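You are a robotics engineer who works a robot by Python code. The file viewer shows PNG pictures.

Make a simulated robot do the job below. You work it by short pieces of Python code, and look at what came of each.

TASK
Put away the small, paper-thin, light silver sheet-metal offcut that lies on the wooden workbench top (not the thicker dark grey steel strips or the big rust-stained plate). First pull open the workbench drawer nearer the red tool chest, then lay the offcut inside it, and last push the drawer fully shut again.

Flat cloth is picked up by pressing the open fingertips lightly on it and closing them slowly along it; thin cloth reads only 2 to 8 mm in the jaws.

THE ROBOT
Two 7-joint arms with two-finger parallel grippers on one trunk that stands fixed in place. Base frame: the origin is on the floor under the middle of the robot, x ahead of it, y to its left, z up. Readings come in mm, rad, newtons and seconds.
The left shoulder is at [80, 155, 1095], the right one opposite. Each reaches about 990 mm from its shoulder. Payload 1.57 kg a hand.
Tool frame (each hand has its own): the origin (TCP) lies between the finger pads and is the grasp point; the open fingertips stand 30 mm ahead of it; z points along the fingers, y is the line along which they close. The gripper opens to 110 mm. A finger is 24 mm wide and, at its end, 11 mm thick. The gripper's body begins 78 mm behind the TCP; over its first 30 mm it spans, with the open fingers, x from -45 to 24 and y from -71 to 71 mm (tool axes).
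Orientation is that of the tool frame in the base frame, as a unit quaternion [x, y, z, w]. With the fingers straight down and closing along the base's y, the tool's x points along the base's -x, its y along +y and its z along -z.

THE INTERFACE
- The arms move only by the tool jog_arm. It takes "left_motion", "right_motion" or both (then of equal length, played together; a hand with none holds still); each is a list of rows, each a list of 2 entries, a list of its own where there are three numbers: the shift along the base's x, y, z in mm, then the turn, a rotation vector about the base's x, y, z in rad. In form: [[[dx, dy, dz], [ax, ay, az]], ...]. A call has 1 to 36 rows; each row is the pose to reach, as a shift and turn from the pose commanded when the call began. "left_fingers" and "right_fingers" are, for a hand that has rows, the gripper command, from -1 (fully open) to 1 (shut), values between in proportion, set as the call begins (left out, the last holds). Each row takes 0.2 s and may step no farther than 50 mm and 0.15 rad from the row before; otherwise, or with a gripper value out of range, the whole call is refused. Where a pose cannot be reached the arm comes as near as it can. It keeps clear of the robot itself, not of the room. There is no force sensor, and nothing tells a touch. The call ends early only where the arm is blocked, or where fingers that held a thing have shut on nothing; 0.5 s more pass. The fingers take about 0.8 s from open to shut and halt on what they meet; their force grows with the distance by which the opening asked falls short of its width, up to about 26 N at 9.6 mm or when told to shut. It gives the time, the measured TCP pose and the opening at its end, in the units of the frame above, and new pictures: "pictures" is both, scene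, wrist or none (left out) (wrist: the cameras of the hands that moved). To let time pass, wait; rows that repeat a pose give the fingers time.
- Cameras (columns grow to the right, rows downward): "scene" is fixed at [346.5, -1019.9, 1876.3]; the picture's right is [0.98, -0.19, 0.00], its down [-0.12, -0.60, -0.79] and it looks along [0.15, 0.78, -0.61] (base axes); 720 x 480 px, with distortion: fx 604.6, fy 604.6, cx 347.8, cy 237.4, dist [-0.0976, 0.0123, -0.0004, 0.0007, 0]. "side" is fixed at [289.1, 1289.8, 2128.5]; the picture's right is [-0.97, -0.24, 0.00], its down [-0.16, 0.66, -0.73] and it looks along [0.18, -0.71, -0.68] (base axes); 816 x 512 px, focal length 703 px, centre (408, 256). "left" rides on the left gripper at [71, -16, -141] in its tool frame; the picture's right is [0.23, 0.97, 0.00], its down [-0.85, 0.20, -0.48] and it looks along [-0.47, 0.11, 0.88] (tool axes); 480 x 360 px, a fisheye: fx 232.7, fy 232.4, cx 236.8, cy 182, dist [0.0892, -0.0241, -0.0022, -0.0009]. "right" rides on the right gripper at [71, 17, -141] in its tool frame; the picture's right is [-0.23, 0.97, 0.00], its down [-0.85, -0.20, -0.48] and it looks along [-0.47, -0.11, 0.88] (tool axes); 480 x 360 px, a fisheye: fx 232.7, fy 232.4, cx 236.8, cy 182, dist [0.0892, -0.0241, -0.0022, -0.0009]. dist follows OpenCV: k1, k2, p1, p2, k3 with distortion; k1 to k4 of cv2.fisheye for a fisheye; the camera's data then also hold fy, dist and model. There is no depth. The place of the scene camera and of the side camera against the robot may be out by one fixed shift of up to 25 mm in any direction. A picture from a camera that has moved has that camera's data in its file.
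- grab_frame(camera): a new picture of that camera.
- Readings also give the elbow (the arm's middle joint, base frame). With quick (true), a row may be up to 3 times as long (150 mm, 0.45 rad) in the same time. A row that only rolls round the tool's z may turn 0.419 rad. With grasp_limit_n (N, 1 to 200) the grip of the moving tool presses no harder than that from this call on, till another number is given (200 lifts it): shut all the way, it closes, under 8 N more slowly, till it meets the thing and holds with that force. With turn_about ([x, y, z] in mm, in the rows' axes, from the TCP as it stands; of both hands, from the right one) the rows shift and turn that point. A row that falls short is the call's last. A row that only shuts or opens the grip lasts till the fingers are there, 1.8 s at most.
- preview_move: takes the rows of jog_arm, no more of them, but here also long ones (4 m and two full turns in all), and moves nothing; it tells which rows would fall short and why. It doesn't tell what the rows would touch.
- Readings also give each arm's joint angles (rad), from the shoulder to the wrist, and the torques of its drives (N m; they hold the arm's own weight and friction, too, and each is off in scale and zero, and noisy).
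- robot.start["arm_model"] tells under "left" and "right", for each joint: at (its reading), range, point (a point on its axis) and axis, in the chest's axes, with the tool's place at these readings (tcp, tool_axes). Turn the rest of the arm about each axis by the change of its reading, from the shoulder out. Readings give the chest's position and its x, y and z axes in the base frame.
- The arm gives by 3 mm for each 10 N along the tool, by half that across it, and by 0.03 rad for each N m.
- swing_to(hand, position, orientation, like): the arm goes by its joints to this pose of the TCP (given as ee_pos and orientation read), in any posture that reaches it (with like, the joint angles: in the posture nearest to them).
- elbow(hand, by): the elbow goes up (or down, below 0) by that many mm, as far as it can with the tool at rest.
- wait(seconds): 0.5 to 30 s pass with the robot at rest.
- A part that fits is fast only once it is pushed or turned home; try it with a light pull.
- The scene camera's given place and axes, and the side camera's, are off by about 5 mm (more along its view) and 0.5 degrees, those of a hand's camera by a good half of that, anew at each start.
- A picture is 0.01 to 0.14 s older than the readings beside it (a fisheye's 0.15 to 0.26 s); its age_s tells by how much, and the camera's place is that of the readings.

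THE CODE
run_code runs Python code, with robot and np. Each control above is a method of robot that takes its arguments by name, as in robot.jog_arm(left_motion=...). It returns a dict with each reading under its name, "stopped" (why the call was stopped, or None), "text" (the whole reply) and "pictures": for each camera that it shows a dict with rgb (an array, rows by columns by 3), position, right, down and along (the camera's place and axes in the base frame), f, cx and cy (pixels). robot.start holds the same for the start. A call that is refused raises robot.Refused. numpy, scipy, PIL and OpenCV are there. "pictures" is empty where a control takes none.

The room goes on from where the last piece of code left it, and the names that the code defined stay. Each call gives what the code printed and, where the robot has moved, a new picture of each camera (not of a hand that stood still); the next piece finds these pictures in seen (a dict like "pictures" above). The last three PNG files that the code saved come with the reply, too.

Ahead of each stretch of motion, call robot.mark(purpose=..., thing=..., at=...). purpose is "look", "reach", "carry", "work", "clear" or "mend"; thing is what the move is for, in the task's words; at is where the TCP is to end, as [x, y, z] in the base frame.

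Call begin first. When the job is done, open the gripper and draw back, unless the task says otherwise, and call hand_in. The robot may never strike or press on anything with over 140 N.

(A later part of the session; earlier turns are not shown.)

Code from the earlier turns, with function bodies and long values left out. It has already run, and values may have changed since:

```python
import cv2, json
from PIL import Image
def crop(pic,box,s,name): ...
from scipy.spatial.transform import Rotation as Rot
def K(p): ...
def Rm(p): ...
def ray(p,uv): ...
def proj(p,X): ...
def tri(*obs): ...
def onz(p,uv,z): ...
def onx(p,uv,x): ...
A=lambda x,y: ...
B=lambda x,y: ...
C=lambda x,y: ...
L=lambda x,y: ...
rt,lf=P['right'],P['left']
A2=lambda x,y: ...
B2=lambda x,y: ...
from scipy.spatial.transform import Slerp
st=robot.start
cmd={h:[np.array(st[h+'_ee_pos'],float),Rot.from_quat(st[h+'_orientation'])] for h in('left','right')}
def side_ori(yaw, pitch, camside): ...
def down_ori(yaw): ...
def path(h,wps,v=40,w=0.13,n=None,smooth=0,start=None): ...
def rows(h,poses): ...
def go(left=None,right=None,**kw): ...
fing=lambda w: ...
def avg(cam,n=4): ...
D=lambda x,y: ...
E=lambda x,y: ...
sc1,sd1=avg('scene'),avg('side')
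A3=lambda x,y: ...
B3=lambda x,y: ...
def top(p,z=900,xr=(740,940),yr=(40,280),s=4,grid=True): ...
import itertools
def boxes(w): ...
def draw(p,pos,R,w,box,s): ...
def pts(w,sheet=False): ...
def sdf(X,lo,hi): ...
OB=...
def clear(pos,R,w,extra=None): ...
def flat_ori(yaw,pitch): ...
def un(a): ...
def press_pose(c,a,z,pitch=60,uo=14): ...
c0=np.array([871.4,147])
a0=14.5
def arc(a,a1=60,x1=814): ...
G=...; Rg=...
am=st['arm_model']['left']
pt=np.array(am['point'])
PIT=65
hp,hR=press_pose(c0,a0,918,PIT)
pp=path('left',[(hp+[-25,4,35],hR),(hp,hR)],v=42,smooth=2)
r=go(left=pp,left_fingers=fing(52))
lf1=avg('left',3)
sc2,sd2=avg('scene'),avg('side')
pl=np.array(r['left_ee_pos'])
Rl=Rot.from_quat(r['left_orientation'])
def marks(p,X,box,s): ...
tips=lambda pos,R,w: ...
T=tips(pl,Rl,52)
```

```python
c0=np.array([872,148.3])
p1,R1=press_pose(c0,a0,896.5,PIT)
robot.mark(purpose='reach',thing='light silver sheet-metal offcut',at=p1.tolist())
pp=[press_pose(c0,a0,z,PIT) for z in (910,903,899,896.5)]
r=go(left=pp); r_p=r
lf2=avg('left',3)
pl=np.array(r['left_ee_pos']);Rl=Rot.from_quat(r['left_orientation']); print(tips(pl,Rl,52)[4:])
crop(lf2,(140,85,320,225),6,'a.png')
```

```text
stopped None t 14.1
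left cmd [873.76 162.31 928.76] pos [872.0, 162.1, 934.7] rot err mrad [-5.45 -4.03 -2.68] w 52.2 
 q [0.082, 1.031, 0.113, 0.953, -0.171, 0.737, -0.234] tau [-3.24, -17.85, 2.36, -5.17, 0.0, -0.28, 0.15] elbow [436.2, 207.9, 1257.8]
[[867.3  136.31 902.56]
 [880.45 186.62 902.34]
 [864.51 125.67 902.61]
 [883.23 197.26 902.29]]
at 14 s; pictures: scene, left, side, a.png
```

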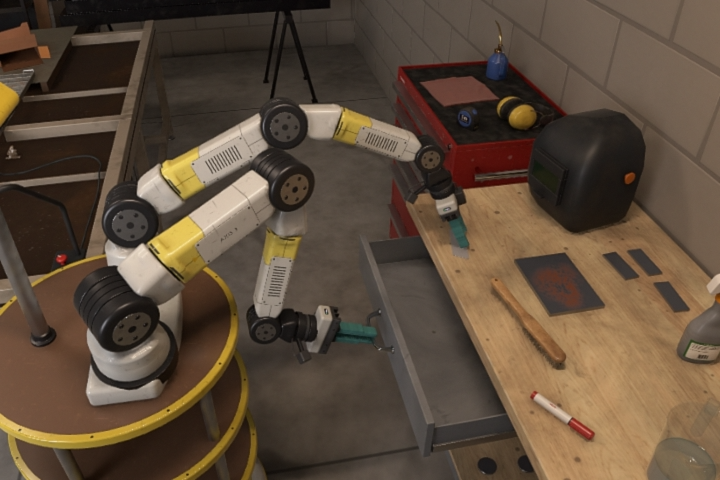

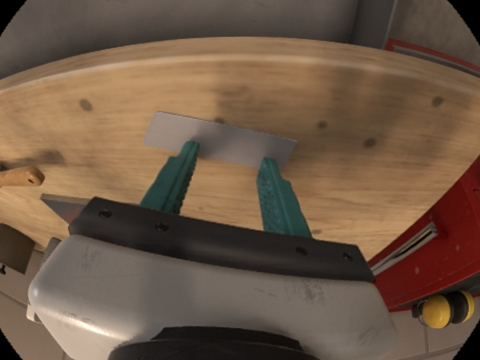

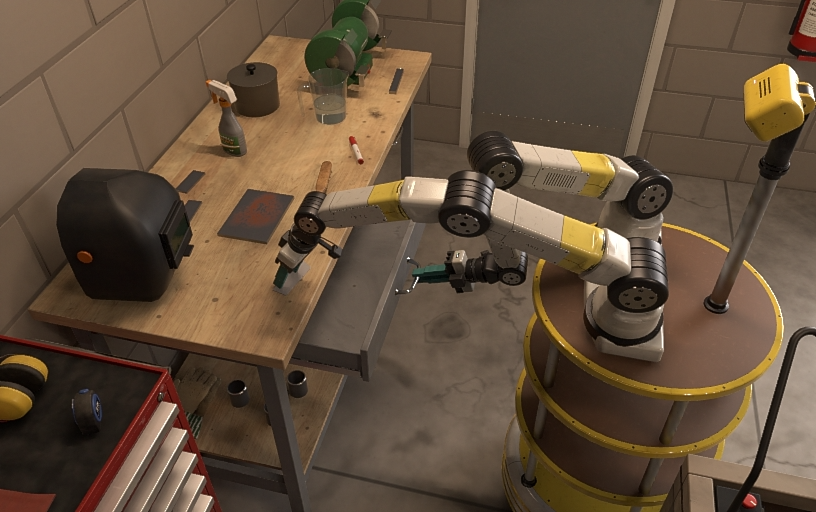

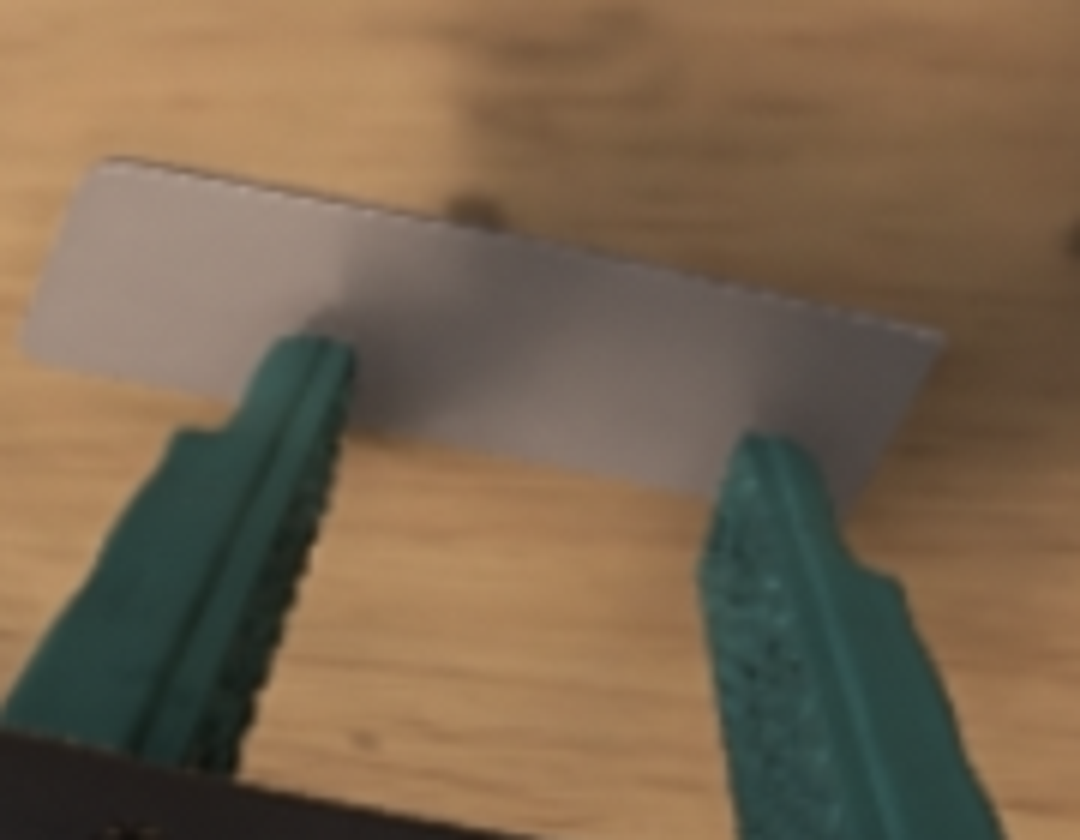

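```python
n=11; wt=np.ones(n); wt[0]=wt[-1]=.5
aa=a0+(60-a0)*np.cumsum(wt)/wt.sum()
pp=[press_pose(arc(a,60,816),a,898.3,PIT) for a in aa]
robot.mark(purpose='work',thing='light silver sheet-metal offcut (slide its end over the bench edge)',at=pp[-1][0].tolist())
r=go(left=pp); r_s=r
pl=np.array(r['left_ee_pos']);Rl=Rot.from_quat(r['left_orientation']); print(tips(pl,Rl,52)[4:])
def fixl(p,R):
    q=dict(p); q['position']=p['position']+R.apply([2,6,0]); return q
lf3=fixl(avg('left',3),Rl); sc3,sd3=avg('scene'),avg('side')
kw=dict(xr=(730,910),yr=(-30,180))
Image.fromarray(top(lf3,901,**kw)).save('a.png');Image.fromarray(top(sc3,902.5,**kw)).save('b.png');Image.fromarray(top(sd3,902.5,**kw)).save('c.png')
```

```text
stopped None t 16.9
left cmd [827.22  83.22 930.56] pos [827.0, 83.4, 933.9] rot err mrad [-4.51 -2.91  4.38] w 52.1 
 q [0.195, 1.068, 0.438, 0.951, -0.192, 0.944, -0.984] tau [-3.71, -21.11, 4.93, -4.34, 0.15, 0.35, 0.18] elbow [439.6, 235.7, 1242.4]
[[805.54  68.6  901.64]
 [850.46  94.8  901.66]
 [796.04  63.06 901.64]
 [859.96 100.34 901.66]]
at 17 s; pictures: scene, left, side, a.png, b.png, c.png
```

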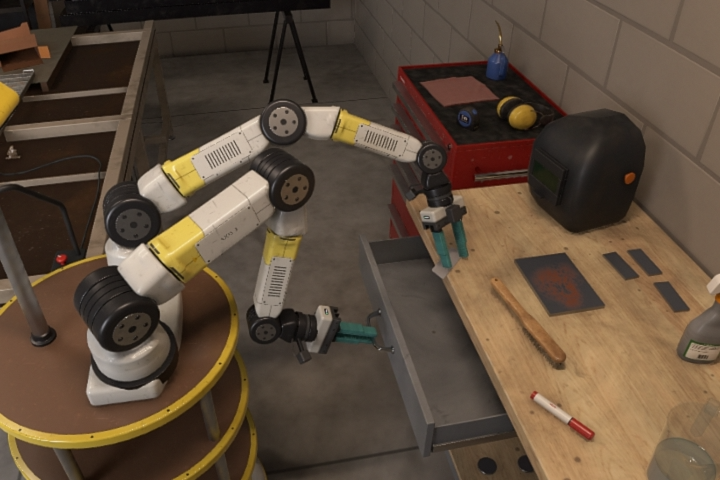

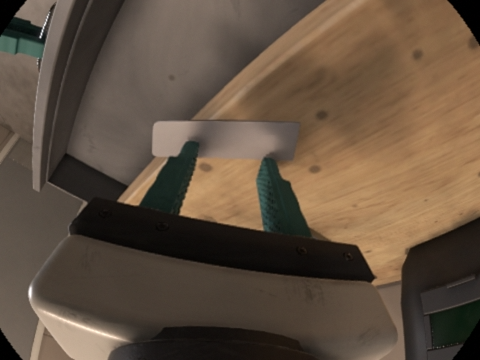

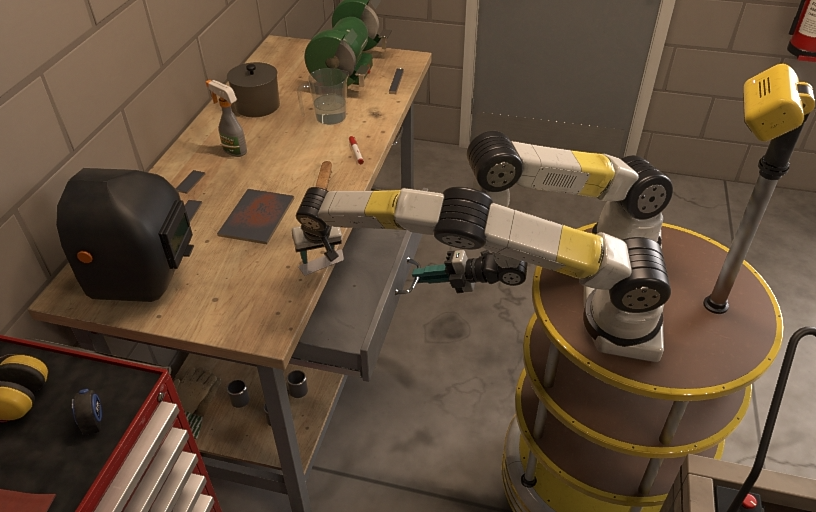

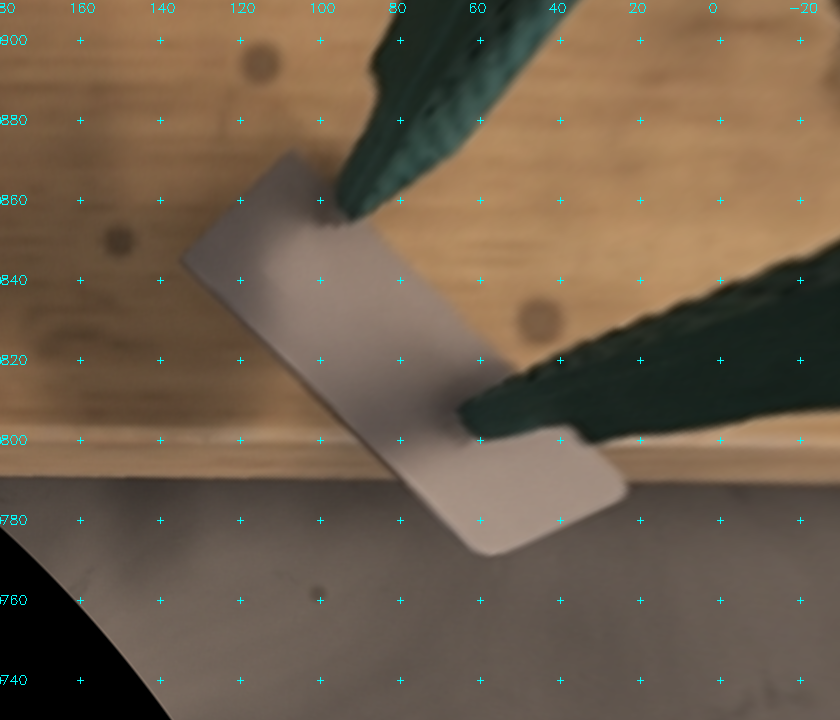

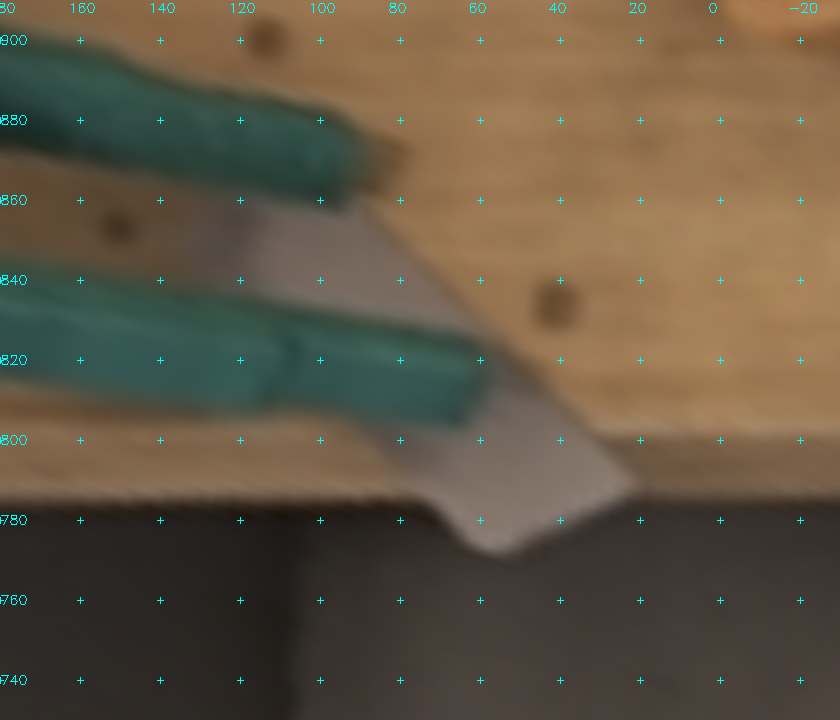

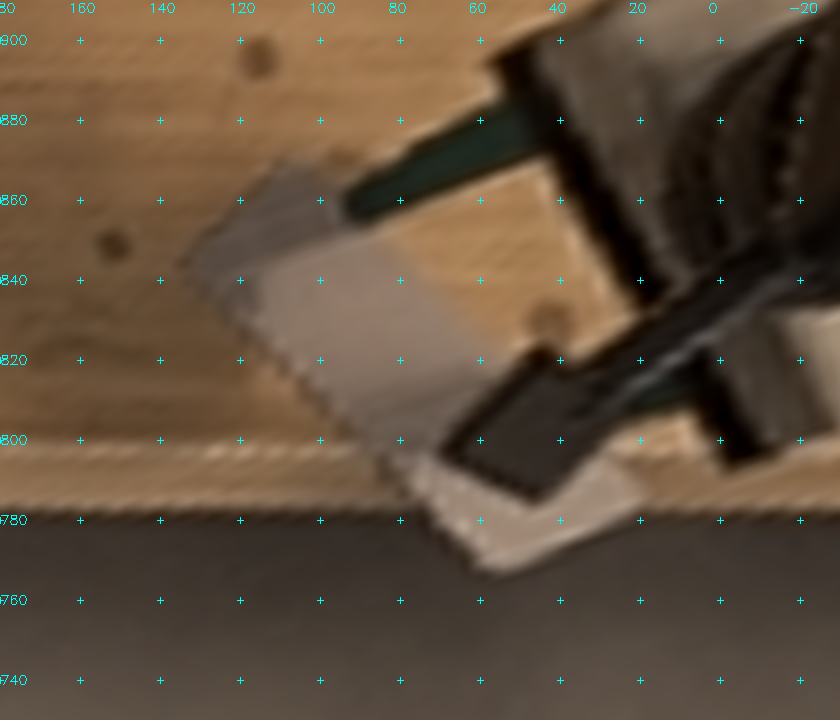

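```python
cs_=np.array([811.5,79.7]); u,n_=un(45); Rg=side_ori(-45,15,-1)
G=np.r_[cs_,905]-41*u+2.5*n_-Rg.apply([0,0,30]); PG=G-32*n_
p0,R0=cmd['left']
pa=[(p0+[-3.5,0,0],R0),(p0+[-7.2,0,0],R0)]
pb=[(p0+[-7.2,0,7],R0),(p0+[-8,1,20],R0)]
Rmid=Slerp([0,1],Rot.concatenate([R0,Rg]))(0.7)
pb+=path('left',[(PG+[8,4,24],Rmid),(PG,Rg)],start=pb[-1],w=.14,smooth=2)
shp=np.array([np.r_[cs_,901]+a*u+b*n_ for a in np.linspace(-66,60,40) for b in np.linspace(-19,19,12)])
from scipy.spatial import cKDTree
tr=cKDTree(shp)
for p,R in pb+[(G,Rg)]:
    print(p,clear(p,R,36),round(tr.query(p+R.apply(np.vstack(list(pts(36).values()))))[0].min(),1))
print(robot.preview_move(left_motion=rows('left',pa+pb+[(G,Rg),(G+[-20,0,25],Rg),(np.array([700,60,900.]),side_ori(-70,45,-1)),(np.array([728,40,785.]),side_ori(-85,52,-1))]))['text'])
```

```text
[820.02  83.22 937.56] (5.3, 'tipA', 'bench') 4.3
[819.22  84.22 950.56] (18.3, 'tipA', 'bench') 17.3
[814.31  85.05 949.59] (16.2, 'tipA', 'bench') 15.3
[808.28  86.07 948.41] (12.9, 'tipA', 'bench') 12.0
[801.35  87.24 947.04] (9.7, 'tipA', 'bench') 8.7
[794.2   88.45 945.63] (6.6, 'tipA', 'bench') 5.7
[787.05  89.65 944.23] (3.9, 'tipA', 'bench') 3.4
[779.9   90.86 942.82] (5.2, 'tipA', 'bench') 2.9
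[772.75  92.07 941.41] (8.1, 'tipA', 'bench') 4.9
[765.6   93.28 940.  ] (10.0, 'tipA', 'bench') 6.6
[758.68  94.39 938.41] (13.5, 'tipA', 'bench') 8.6
[752.78  95.09 935.98] (19.1, 'tipA', 'bench') 11.7
[748.64  95.05 932.09] (24.1, 'tipA', 'bench') 13.1
[746.02  94.4  926.97] (27.7, 'tipA', 'bench') 13.1
[744.08  93.52 921.51] (29.2, 'body', 'front') 14.6
[742.47  92.71 916.69] (19.4, 'body', 'front') 17.4
[741.16  92.06 912.76] (14.2, 'body', 'front') 20.2
[763.79  69.43 912.76] (10.5, 'tipA', 'bench') 8.6
every row is in reach
at 17 s; pictures: scene, side
```

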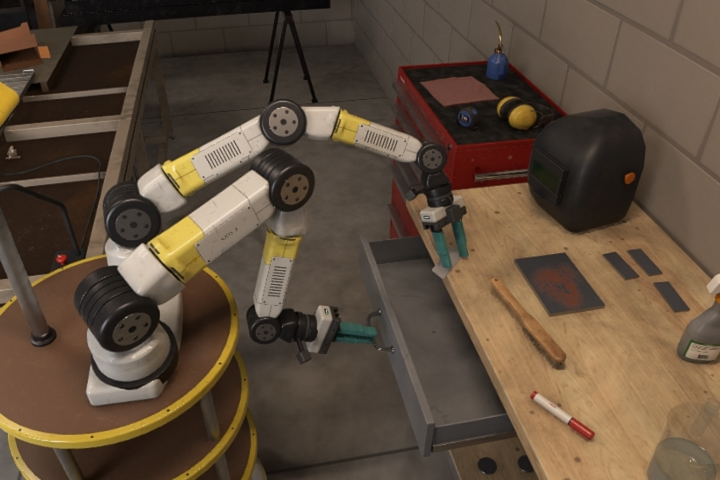

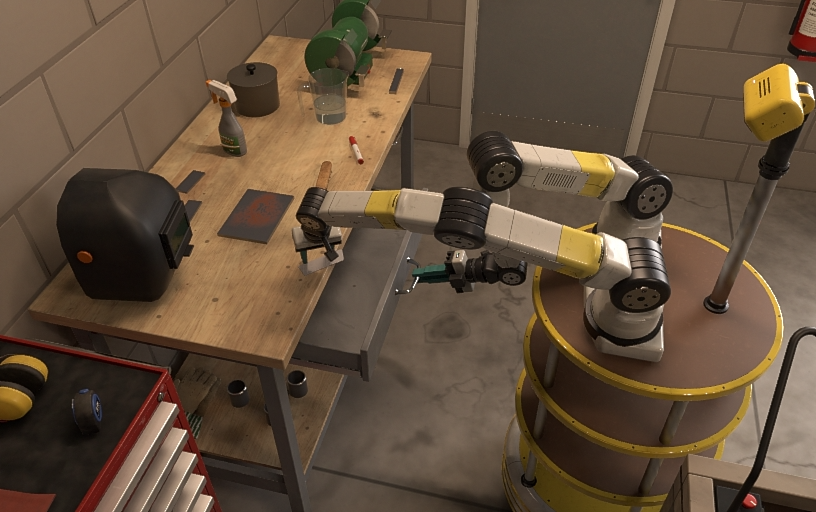

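```python
pl1=[(p0+[-7.2,0,7],R0),(p0+[-9,1,30],R0)]
pb=path('left',[(PG+[8,4,40],Rmid),(PG,Rg)],start=pl1[-1],w=.14,smooth=2)
cl=[(clear(p,R,36)[0],round(tr.query(p+R.apply(np.vstack(list(pts(36).values()))))[0].min(),1)) for p,R in pb]
print(np.array(cl).T)
assert np.min(cl)>12
robot.mark(purpose='work',thing='light silver sheet-metal offcut (slide its end over the bench edge)',at=pa[-1][0].tolist())
r=go(left=pa)
robot.mark(purpose='reach',thing='overhanging end of the light silver sheet-metal offcut',at=PG.tolist())
r=go(left=pl1)
r=go(left=pb,left_fingers=fing(32))
pl=np.array(r['left_ee_pos']);Rl=Rot.from_quat(r['left_orientation'])
lf4=fixl(avg('left',3),Rl); sc4,sd4=avg('scene'),avg('side')
crop(lf4,(100,60,380,280),4,'a.png');Image.fromarray(top(sc4,902.5,**kw)).save('b.png');Image.fromarray(top(sd4,902.5,**kw)).save('c.png')
```

```text
[[26.6 23.8 21.2 18.8 16.7 16.6 20.  22.9 24.7 25.9 26.5 27.9 30.  21.9
  14.2]
 [25.6 22.9 20.2 17.8 15.8 14.6 15.6 17.9 19.9 20.3 18.  15.9 14.1 16.1
  20.2]]
stopped None t 17.6
left cmd [820.02  83.22 930.56] pos [821.0, 82.2, 934.7] rot err mrad [-6.05 -2.53  1.34] w 51.9 
 q [0.204, 1.047, 0.44, 0.997, -0.19, 0.922, -0.981] tau [-3.72, -20.94, 4.83, -4.38, 0.04, 0.28, 0.13] elbow [433.0, 237.3, 1252.3]
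stopped None t 18.4
left cmd [818.22  84.22 960.56] pos [817.3, 84.5, 958.9] rot err mrad [-2.9   2.92  1.67] w 52.3 
 q [0.201, 1.011, 0.442, 0.993, -0.183, 0.963, -0.97] tau [-4.89, -24.12, 5.91, -7.52, 0.45, -0.32, 0.16] elbow [426.5, 239.6, 1265.1]
stopped None t 22.0
left cmd [741.16  92.06 912.76] pos [741.1, 92.5, 913.0] rot err mrad [-3.01  2.77  9.  ] w 32.4 
 q [1.042, 1.492, 1.234, 1.826, 0.696, -0.037, -0.817] tau [-3.23, -18.42, 13.12, 1.11, -0.03, 0.81, 0.14] elbow [306.3, 476.3, 1061.2]
at 22 s; pictures: scene, left, side, a.png, b.png, c.png
```

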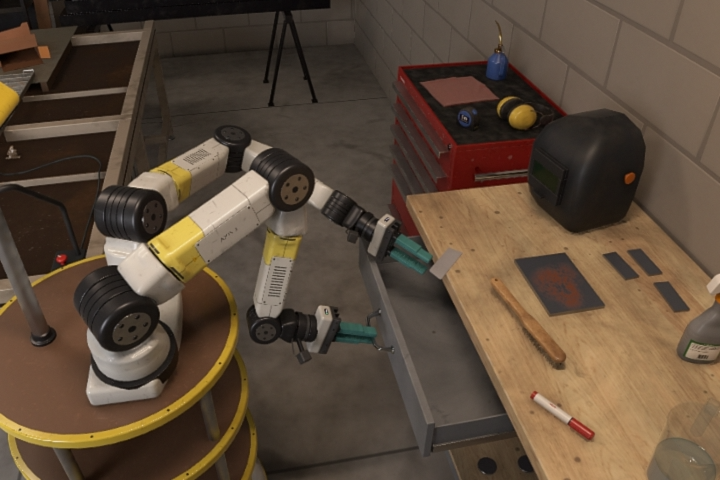

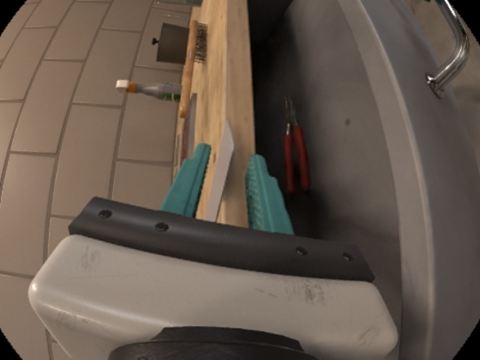

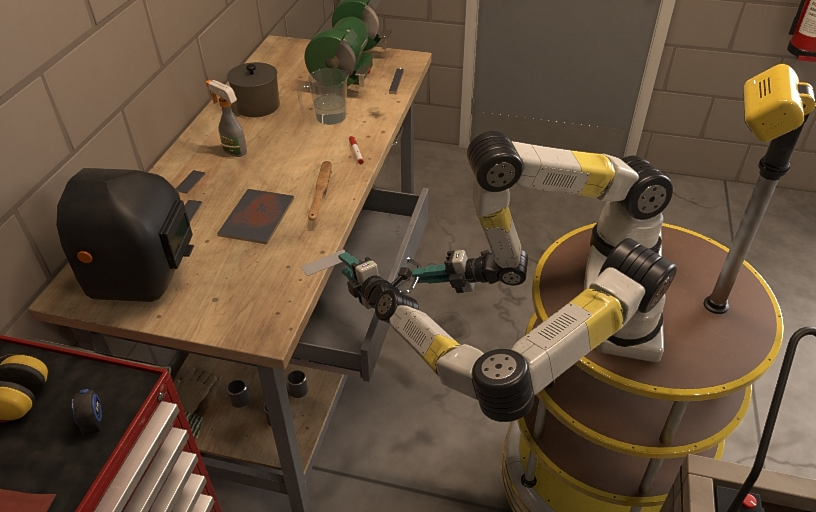

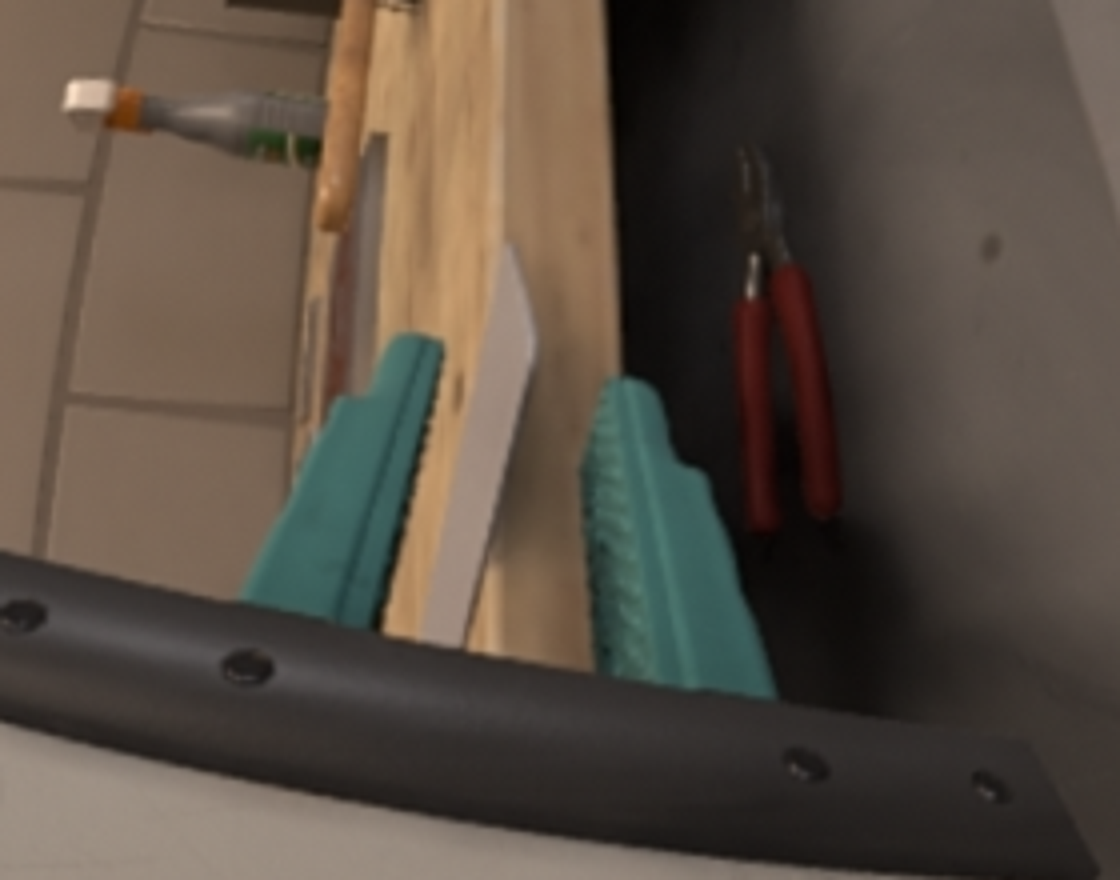

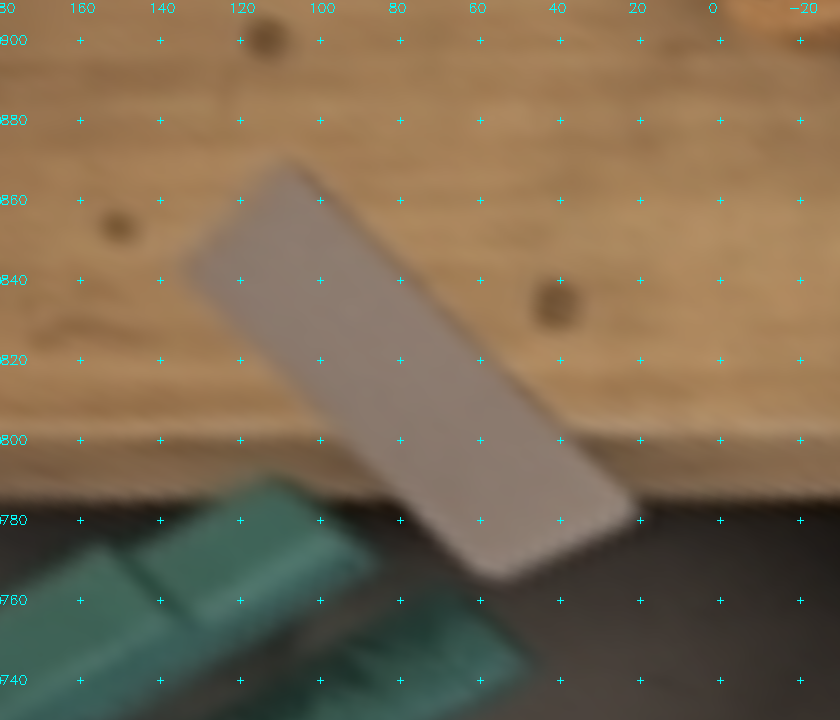

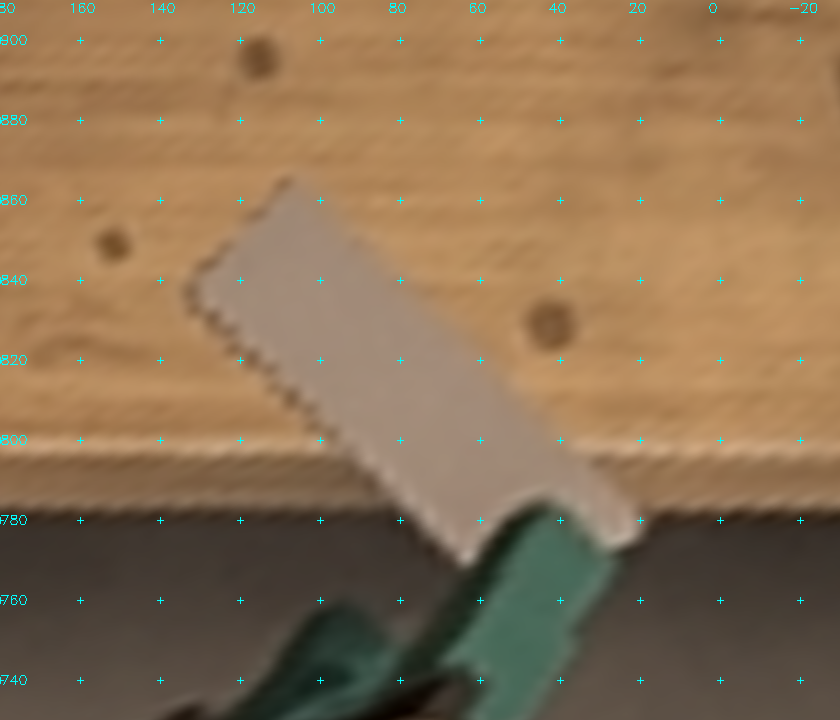

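```python
print('pliers',[onz(lf4,E(*q),752) for q in [(750,150),(765,525),(825,512),(800,275)]],'spot',onz(lf4,E(991,247),747),tri((lf4,E(991,247)),(lf3,(171,77.5)),(sc1,A3(536,608)),(sd1,B3(457,504))),tri((lf4,E(991,247)),(lf3,(171,77.5))))
q4,q3=onx(lf4,E(540,352),763),onx(lf4,E(511,243),780); print(q4,q3)
assert abs(q4[2]-901)<4
robot.mark(purpose='reach',thing='overhanging end of the light silver sheet-metal offcut',at=G.tolist())
r=go(left=path('left',[(G,Rg)],v=14))
pl=np.array(r['left_ee_pos']);Rl=Rot.from_quat(r['left_orientation']); print(tips(pl,Rl,0))
lf5=fixl(avg('left',3),Rl); crop(lf5,(100,60,380,280),4,'a.png'); crop(avg('scene'),(405,230,475,300),12,'b.png')
```

```text
pliers [array([ 893.26, -109.04,  752.  ]), array([907.91,  59.62, 752.  ]), array([867.47,  63.11, 752.  ]), array([868.32, -33.49, 752.  ])] spot [774.63  -0.57 747.  ] (array([770.31,  -3.49, 747.87]), [5.0, 0.7, 2.3, 4.4]) (array([769.21,   2.41, 754.29]), [1.5, 1.5])
[763.    61.82 898.96] [780.    27.46 899.86]
stopped None t 23.2
left cmd [763.79  69.43 912.76] pos [763.9, 69.7, 912.2] rot err mrad [-4.15  1.38  4.48] w 32.4 
 q [0.963, 1.513, 1.239, 1.758, 0.695, -0.051, -0.805] tau [-3.23, -18.09, 12.85, 1.26, -0.05, 0.81, 0.15] elbow [333.8, 452.1, 1057.1]
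[[792.92  57.79 904.45]
 [792.92  57.79 904.45]
 [794.96  55.83 915.08]
 [790.88  59.75 893.81]
 [776.02  40.75 904.54]
 [776.02  40.75 904.54]
 [778.06  38.79 915.17]
 [773.99  42.71 893.91]]
at 23 s; pictures: scene, left, side, a.png, b.png
```

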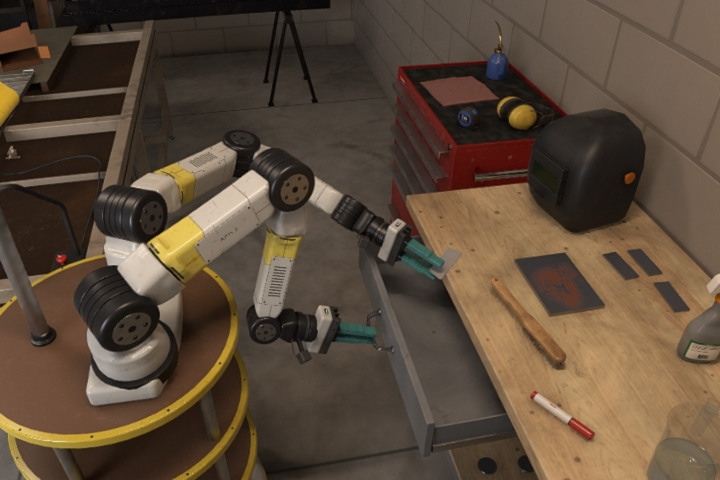

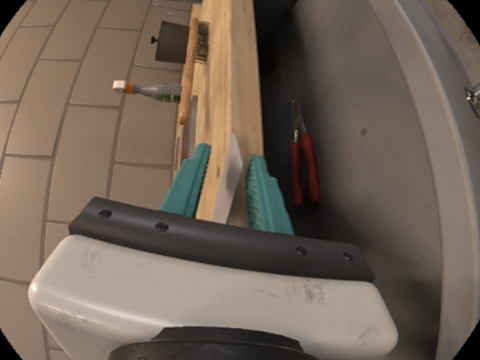

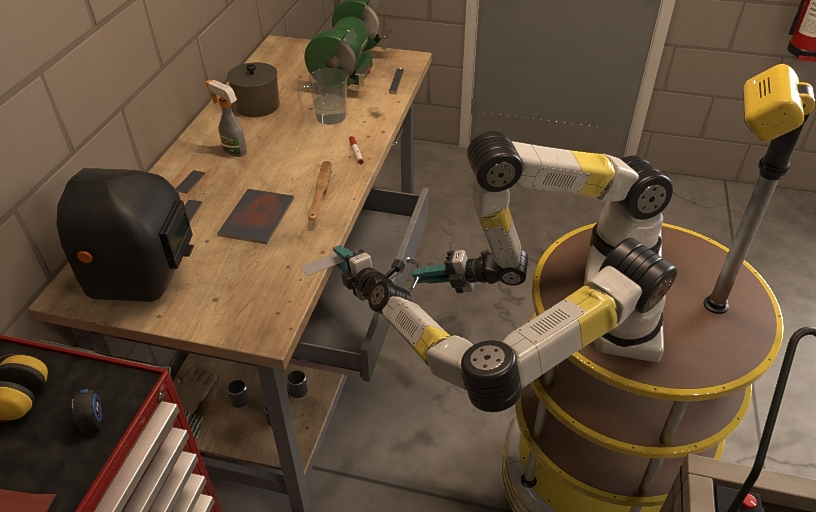

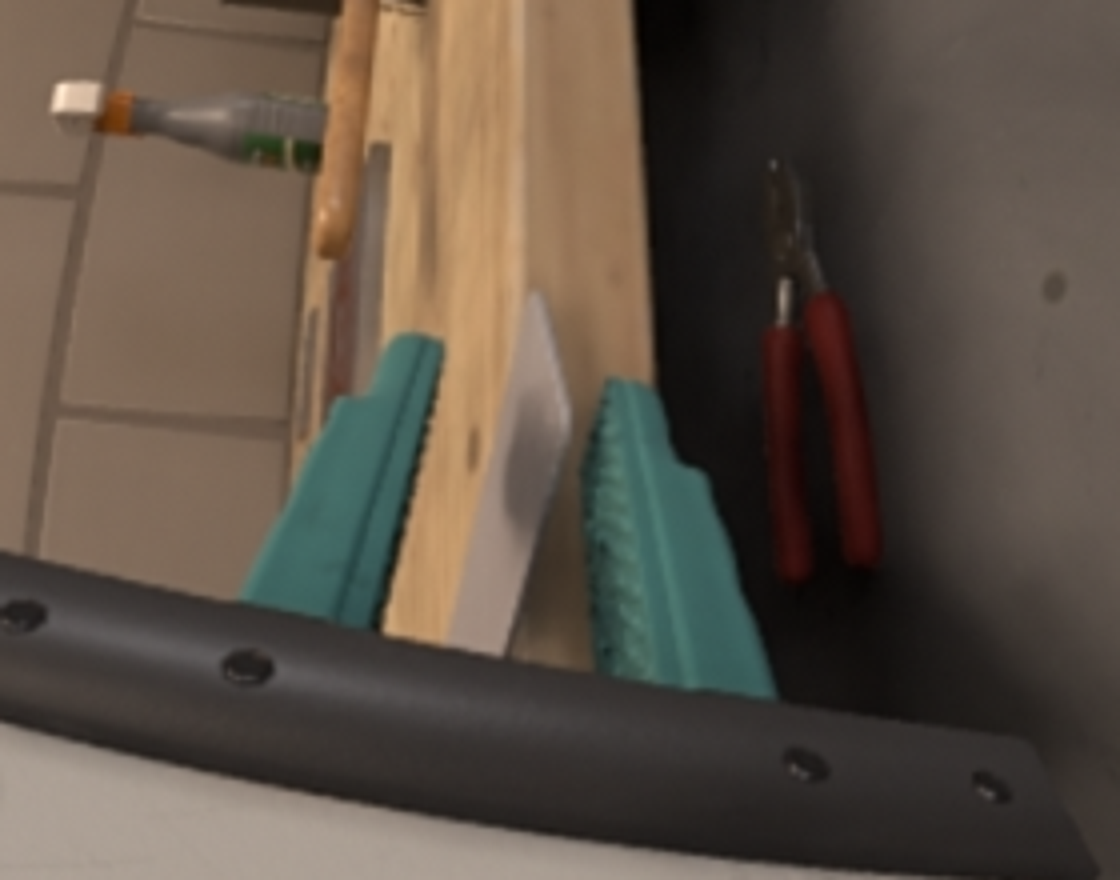

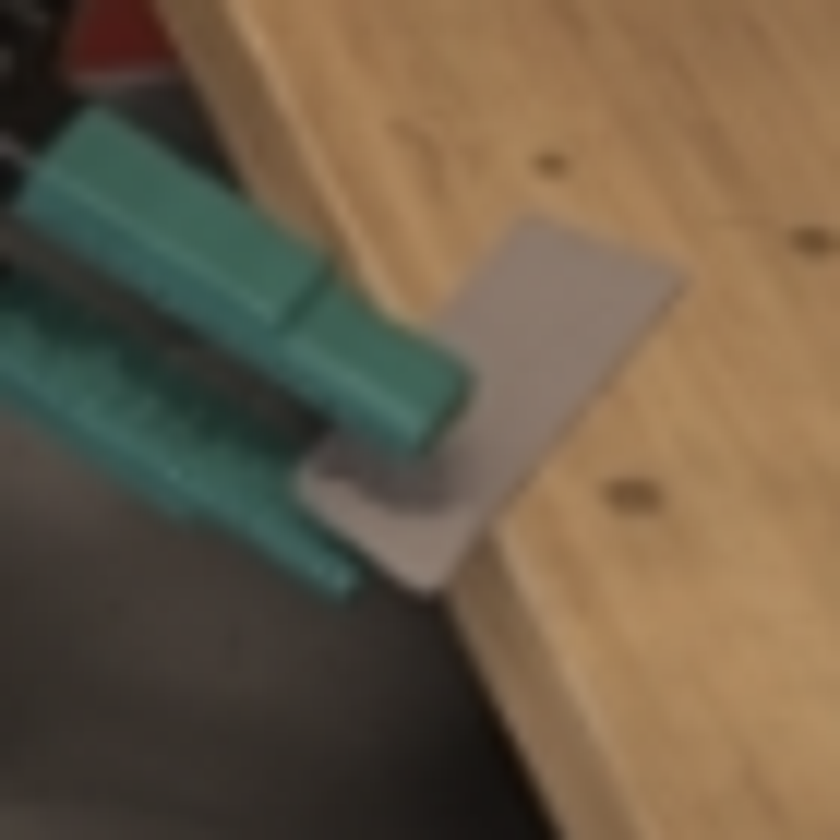

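```python
r=go(left=[(G,Rg)],left_fingers=1)
pl=np.array(r['left_ee_pos']);Rl=Rot.from_quat(r['left_orientation'])
sc6,sd6=avg('scene'),avg('side')
lf6=fixl(avg('left',3),Rl); crop(lf6,(100,60,380,280),4,'a.png'); crop(sc6,(405,230,475,300),12,'b.png'); crop(sd6,(295,225,365,295),12,'c.png')
```

```text
stopped None t 23.9
left cmd [763.79  69.43 912.76] pos [762.1, 69.1, 912.0] rot err mrad [-5.15 -0.36  2.55] w 1.1 
 q [0.965, 1.515, 1.243, 1.759, 0.693, -0.051, -0.806] tau [-2.87, -17.94, 11.74, 0.81, 0.09, 0.38, 0.28] elbow [330.9, 452.8, 1058.4]
at 24 s; pictures: scene, left, side, a.png, b.png, c.png
```

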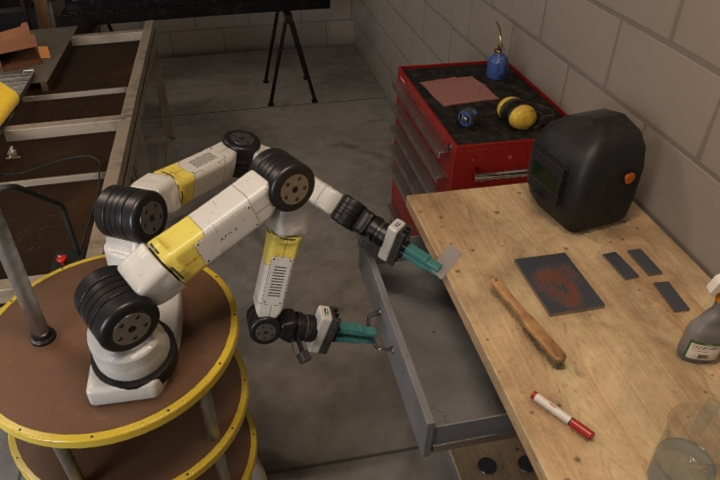

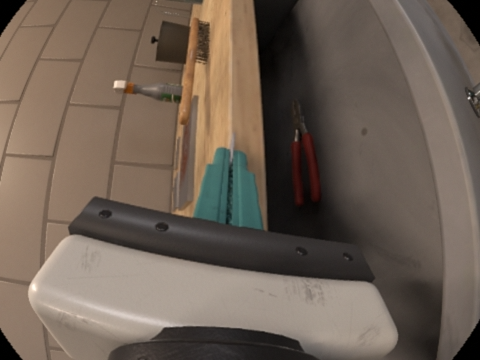

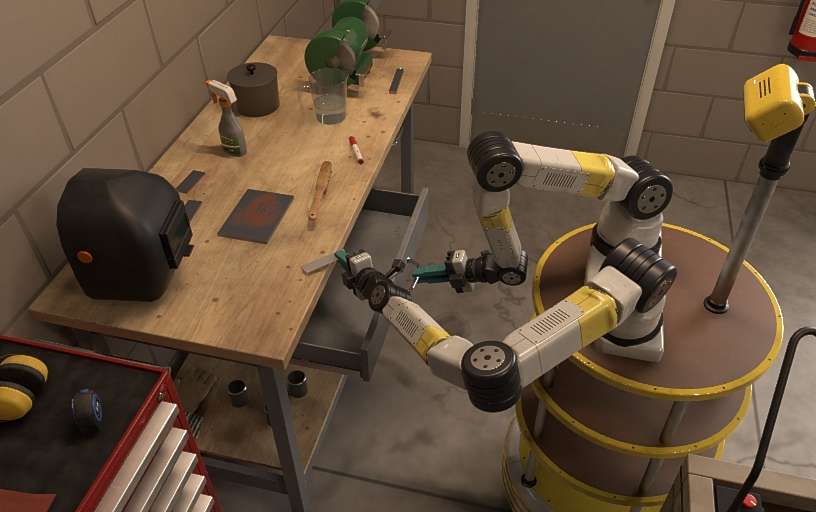

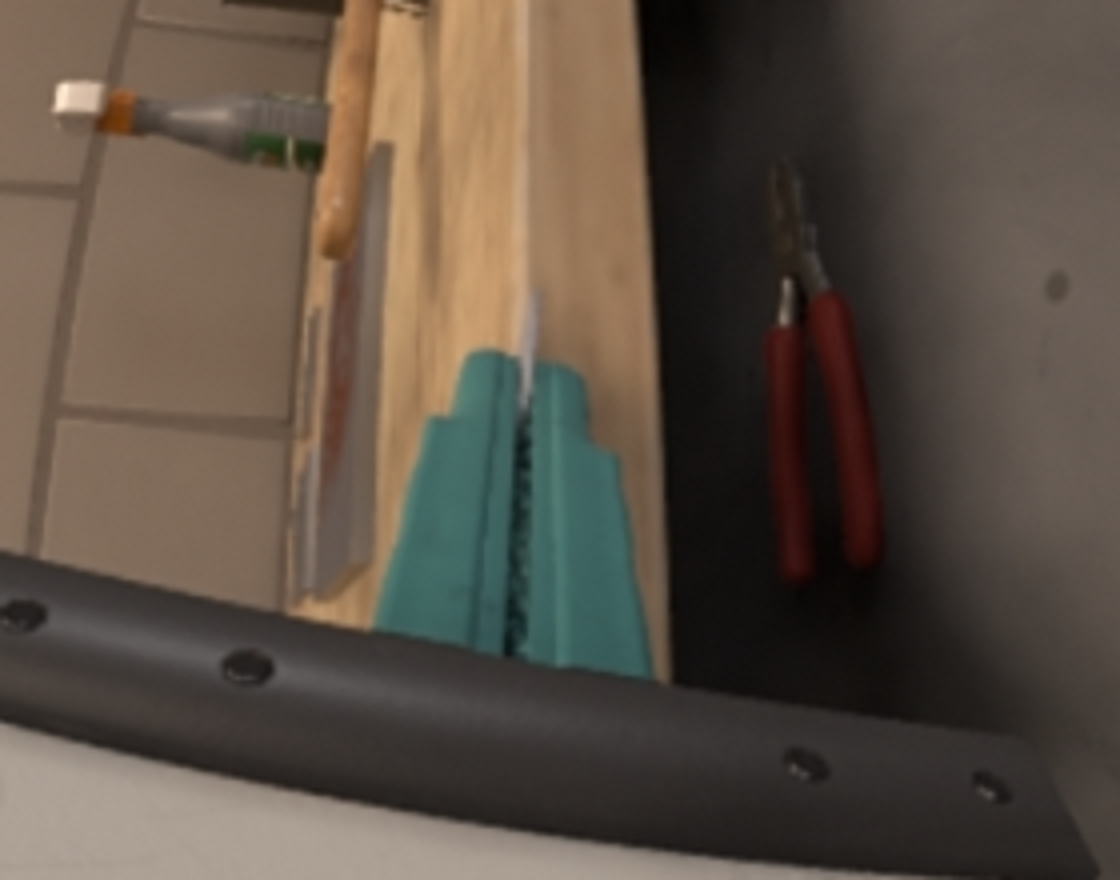

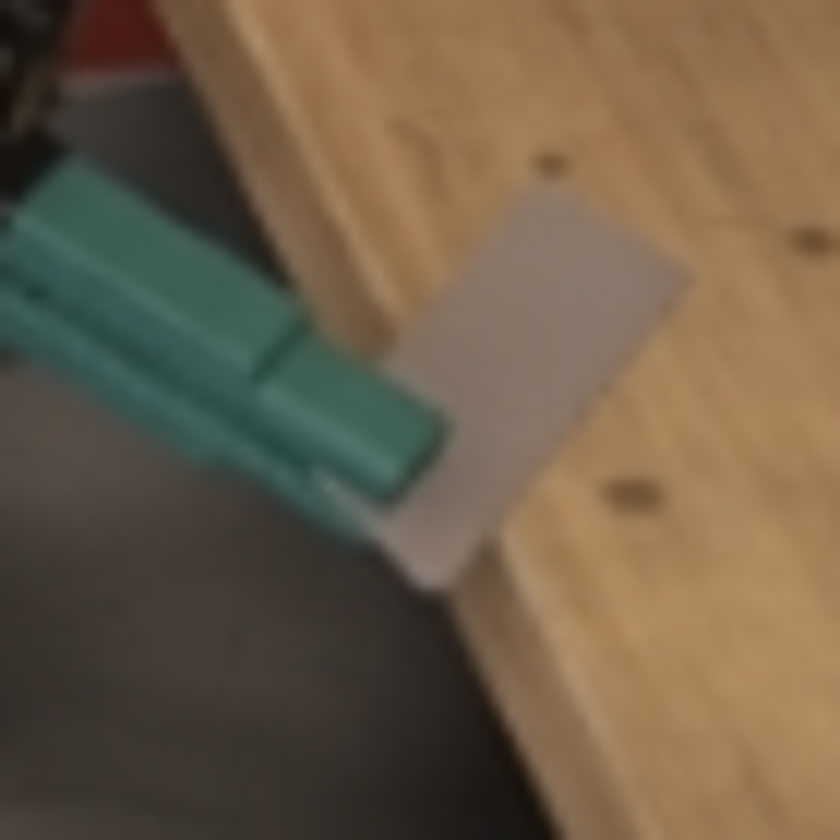

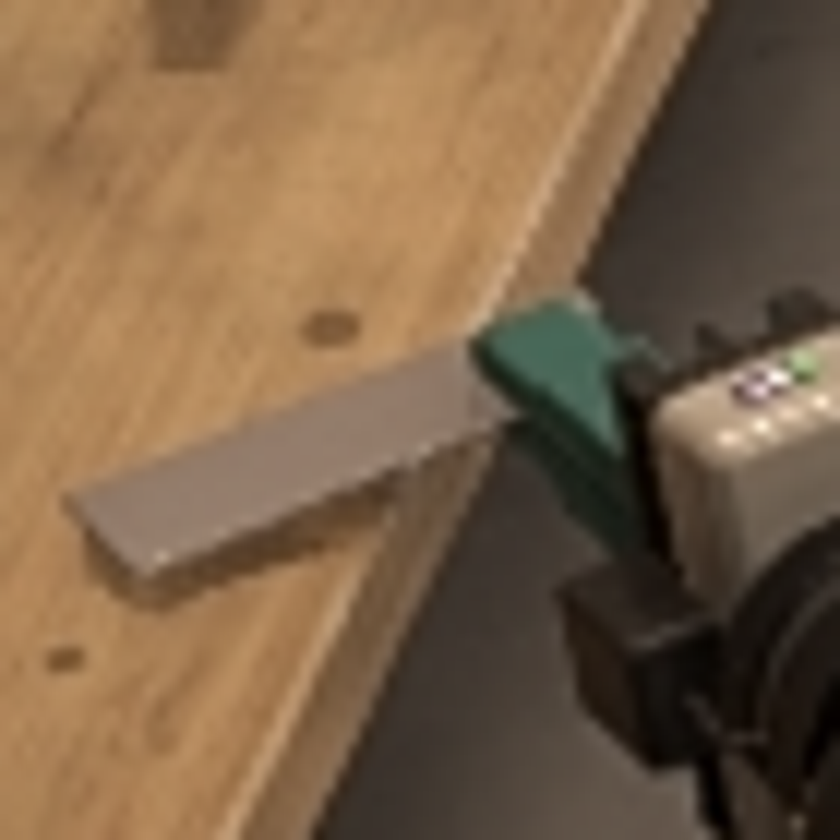

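```python
def ony(p,uv,y):
    o,d=ray(p,uv); return o+d*(y-o[1])/d[1]
for z in (826,830,834):
    a=onz(sc1,A3(680,964),z); b=onz(sd1,B3(600,125),z); c=onz(sc1,A3(380,236),z); d=onz(sd1,B3(360,755),z)
    print(z,a,b,c,d,'floor',ony(sd1,B3(590,211),b[1]),ony(sc1,A3(420,323),c[1]))
S=lambda x,y:(405+x/12-.5,230+y/12-.5); S2=lambda x,y:(295+x/12-.5,225+y/12-.5)
for a,b in [((692,272),(64,497)),((547,175),(143,577))]:
    X,e=tri((sc6,S(*a)),(sd6,S2(*b))); print(X,e,Rl.inv().apply(X-[0,0,1.5]-pl))
sh=np.array(list(itertools.product(np.linspace(-102,24,12),[0],[9,28,49])))
Rf=side_ori(-85,48,-1)
zf=lambda fl:fl+49*np.sin(np.radians(48))
pc=path('left',[(G+[-2,0,12],Rg)],n=1)
pc+=path('left',[((725,66,945),side_ori(-58,27,-1)),((684,64,935),side_ori(-72,39,-1)),((682,62,895),side_ori(-80,45,-1)),((684,60,850),Rf),((712,60,825),Rf),((730,60,zf(765)),Rf)],v=26,w=.11,smooth=1,start=pc[-1])
for p,R in pc+[(np.array([730,60,zf(747)]),Rf)]: print(p,clear(p,R,2,sh))
print(robot.preview_move(left_motion=rows('left',pc+[(np.array([730,60,zf(745)]),Rf)]))['text'])
```

```text
826 [ 738.84 -334.09  826.  ] [ 754.41 -345.87  826.  ] [743.02 294.47 826.  ] [733.08 283.43 826.  ] floor [ 764.07 -345.87  740.16] [777.67 294.47 739.92]
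830 [ 737.35 -336.7   830.  ] [ 752.98 -340.84  830.  ] [741.51 289.46 830.  ] [731.71 286.52 830.  ] floor [ 762.61 -340.84  744.42] [776.03 289.46 744.25]
834 [ 735.86 -339.31  834.  ] [ 751.55 -335.82  834.  ] [740.   284.46 834.  ] [730.35 289.61 834.  ] floor [ 761.15 -335.82  748.68] [774.39 284.46 748.58]
[867.54 105.98 904.04] [2.0, 2.0] [-100.54   -3.61   49.45]
[841.11 132.55 913.03] [3.9, 3.9] [-100.71   -2.74   10.91]
[761.79  69.43 924.76] (12.1, 'sheet', 'bench')
[753.84  68.69 929.14] (14.8, 'sheet', 'bench')
[742.71  67.65 935.26] (17.8, 'sheet', 'bench')
[729.86  66.55 940.69] (19.8, 'sheet', 'bench')
[716.66  65.65 941.97] (18.2, 'sheet', 'bench')
[703.15  64.93 939.67] (13.3, 'sheet', 'bench')
[691.38  64.19 933.23] (3.8, 'sheet', 'bench')
[684.54  63.22 918.37] (7.3, 'sheet', 'bench')
[682.61  62.08 895.92] (9.3, 'sheet', 'front')
[683.83  60.98 871.3 ] (5.5, 'sheet', 'front')
[690.82  60.23 848.95] (7.1, 'body', 'front')
[705.34  60.   829.87] (12.8, 'body', 'front')
[720.16  60.   813.67] (26.3, 'body', 'front')
[730.    60.   801.41] (26.5, 'fl', 'front')
[730.    60.   783.41] (20.6, 'fl', 'front')
every row is in reach
at 24 s; pictures: scene, side
```

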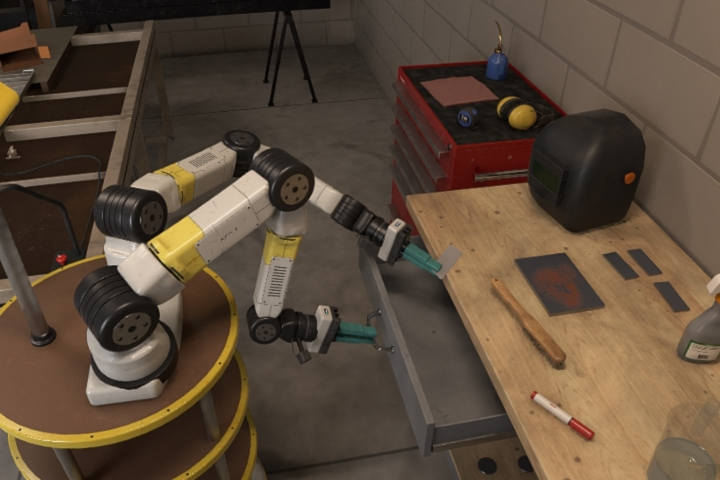

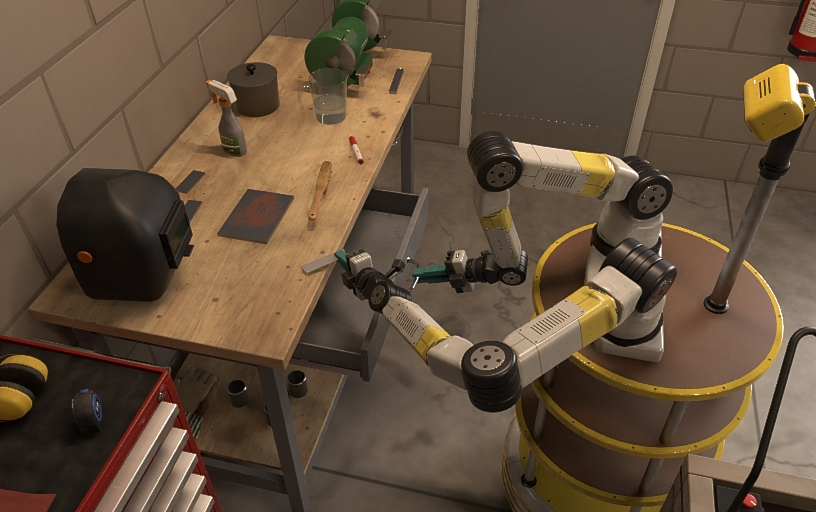

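```python
from scipy.optimize import least_squares
allp=np.vstack([np.array(list(itertools.product(*[np.linspace(*a,4) for a in b]))) for b in boxes(2).values()]+[sh])
def cl2(s):
    X=np.array([s[0],65,s[1]])+side_ori(s[2],s[3],-1).apply(allp)
    return [sdf(X,*OB[k]).min() for k in ('bench','front')]
s0=np.array([G[0]-2,G[2]+12,-45,15]); s1=np.array([732,zf(760),-85,48]); N=16
W=np.array([s0,[725,945,-50,22],[685,935,-55,30],[685,895,-60,40],[690,850,-72,48],[715,825,-80,48],s1])
X0=np.array([np.interp(np.linspace(0,6,N+1),range(7),W[:,k]) for k in range(4)]).T
def res(v):
    X=np.vstack([s0,v.reshape(-1,4),s1]); Xs=X*[1,1,2.5,2.5]
    M=np.vstack([X[1:-1],(X[1:-1]+X[2:])/2])
    c=np.array([cl2(s) for s in M]).ravel()
    return np.r_[np.diff(np.vstack([Xs[0],Xs,Xs[-1]]),2,axis=0).ravel(),.3*np.diff(Xs,axis=0).ravel(),5*np.maximum(0,16-c)]
so=least_squares(res,X0[1:-1].ravel(),max_nfev=30)
X=np.vstack([s0,so.x.reshape(-1,4),s1])
ys=np.linspace(G[1],60,len(X))
pc=[(np.array([s[0],y,s[1]]),side_ori(s[2],s[3],-1)) for s,y in zip(X,ys)]
for s,(p,R) in zip(X,pc): print(s,clear(p,R,2,sh))
print(robot.preview_move(left_motion=rows('left',pc+[(np.array([732,60,zf(744)]),Rf)]))['text'])
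```

```text
[761.79 924.76 -45.    15.  ] (12.1, 'sheet', 'bench')
[752.41 929.72 -44.44  16.37] (15.9, 'sheet', 'bench')
[737.34 935.42 -43.64  19.02] (19.5, 'sheet', 'bench')
[719.77 940.01 -42.93  22.66] (21.1, 'sheet', 'bench')
[702.65 941.54 -42.63  27.09] (19.2, 'sheet', 'bench')
[688.99 937.79 -43.09  32.18] (16.1, 'sheet', 'bench')
[681.67 927.91 -44.68  37.67] (19.0, 'sheet', 'bench')
[680.74 913.31 -47.46  43.18] (20.0, 'sheet', 'bench')
[683.9  895.94 -51.19  48.42] (16.3, 'sheet', 'bench')
[689.23 877.47 -55.72  53.04] (15.8, 'fA', 'front')
[694.98 859.48 -61.    56.66] (15.6, 'sheet', 'bench')
[705.13 846.72 -67.11  58.84] (21.0, 'sheet', 'bench')
[716.42 836.95 -73.11  59.17] (15.8, 'body', 'front')
[724.48 825.36 -77.94  57.13] (22.0, 'body', 'front')
[729.06 813.31 -81.45  53.8 ] (29.2, 'blk', 'bench')
[731.27 802.91 -83.8   50.36] (26.0, 'blk', 'bench')
[732.   796.41 -85.    48.  ] (24.7, 'blk', 'bench')
every row is in reach
at 24 s; pictures: scene, side
```

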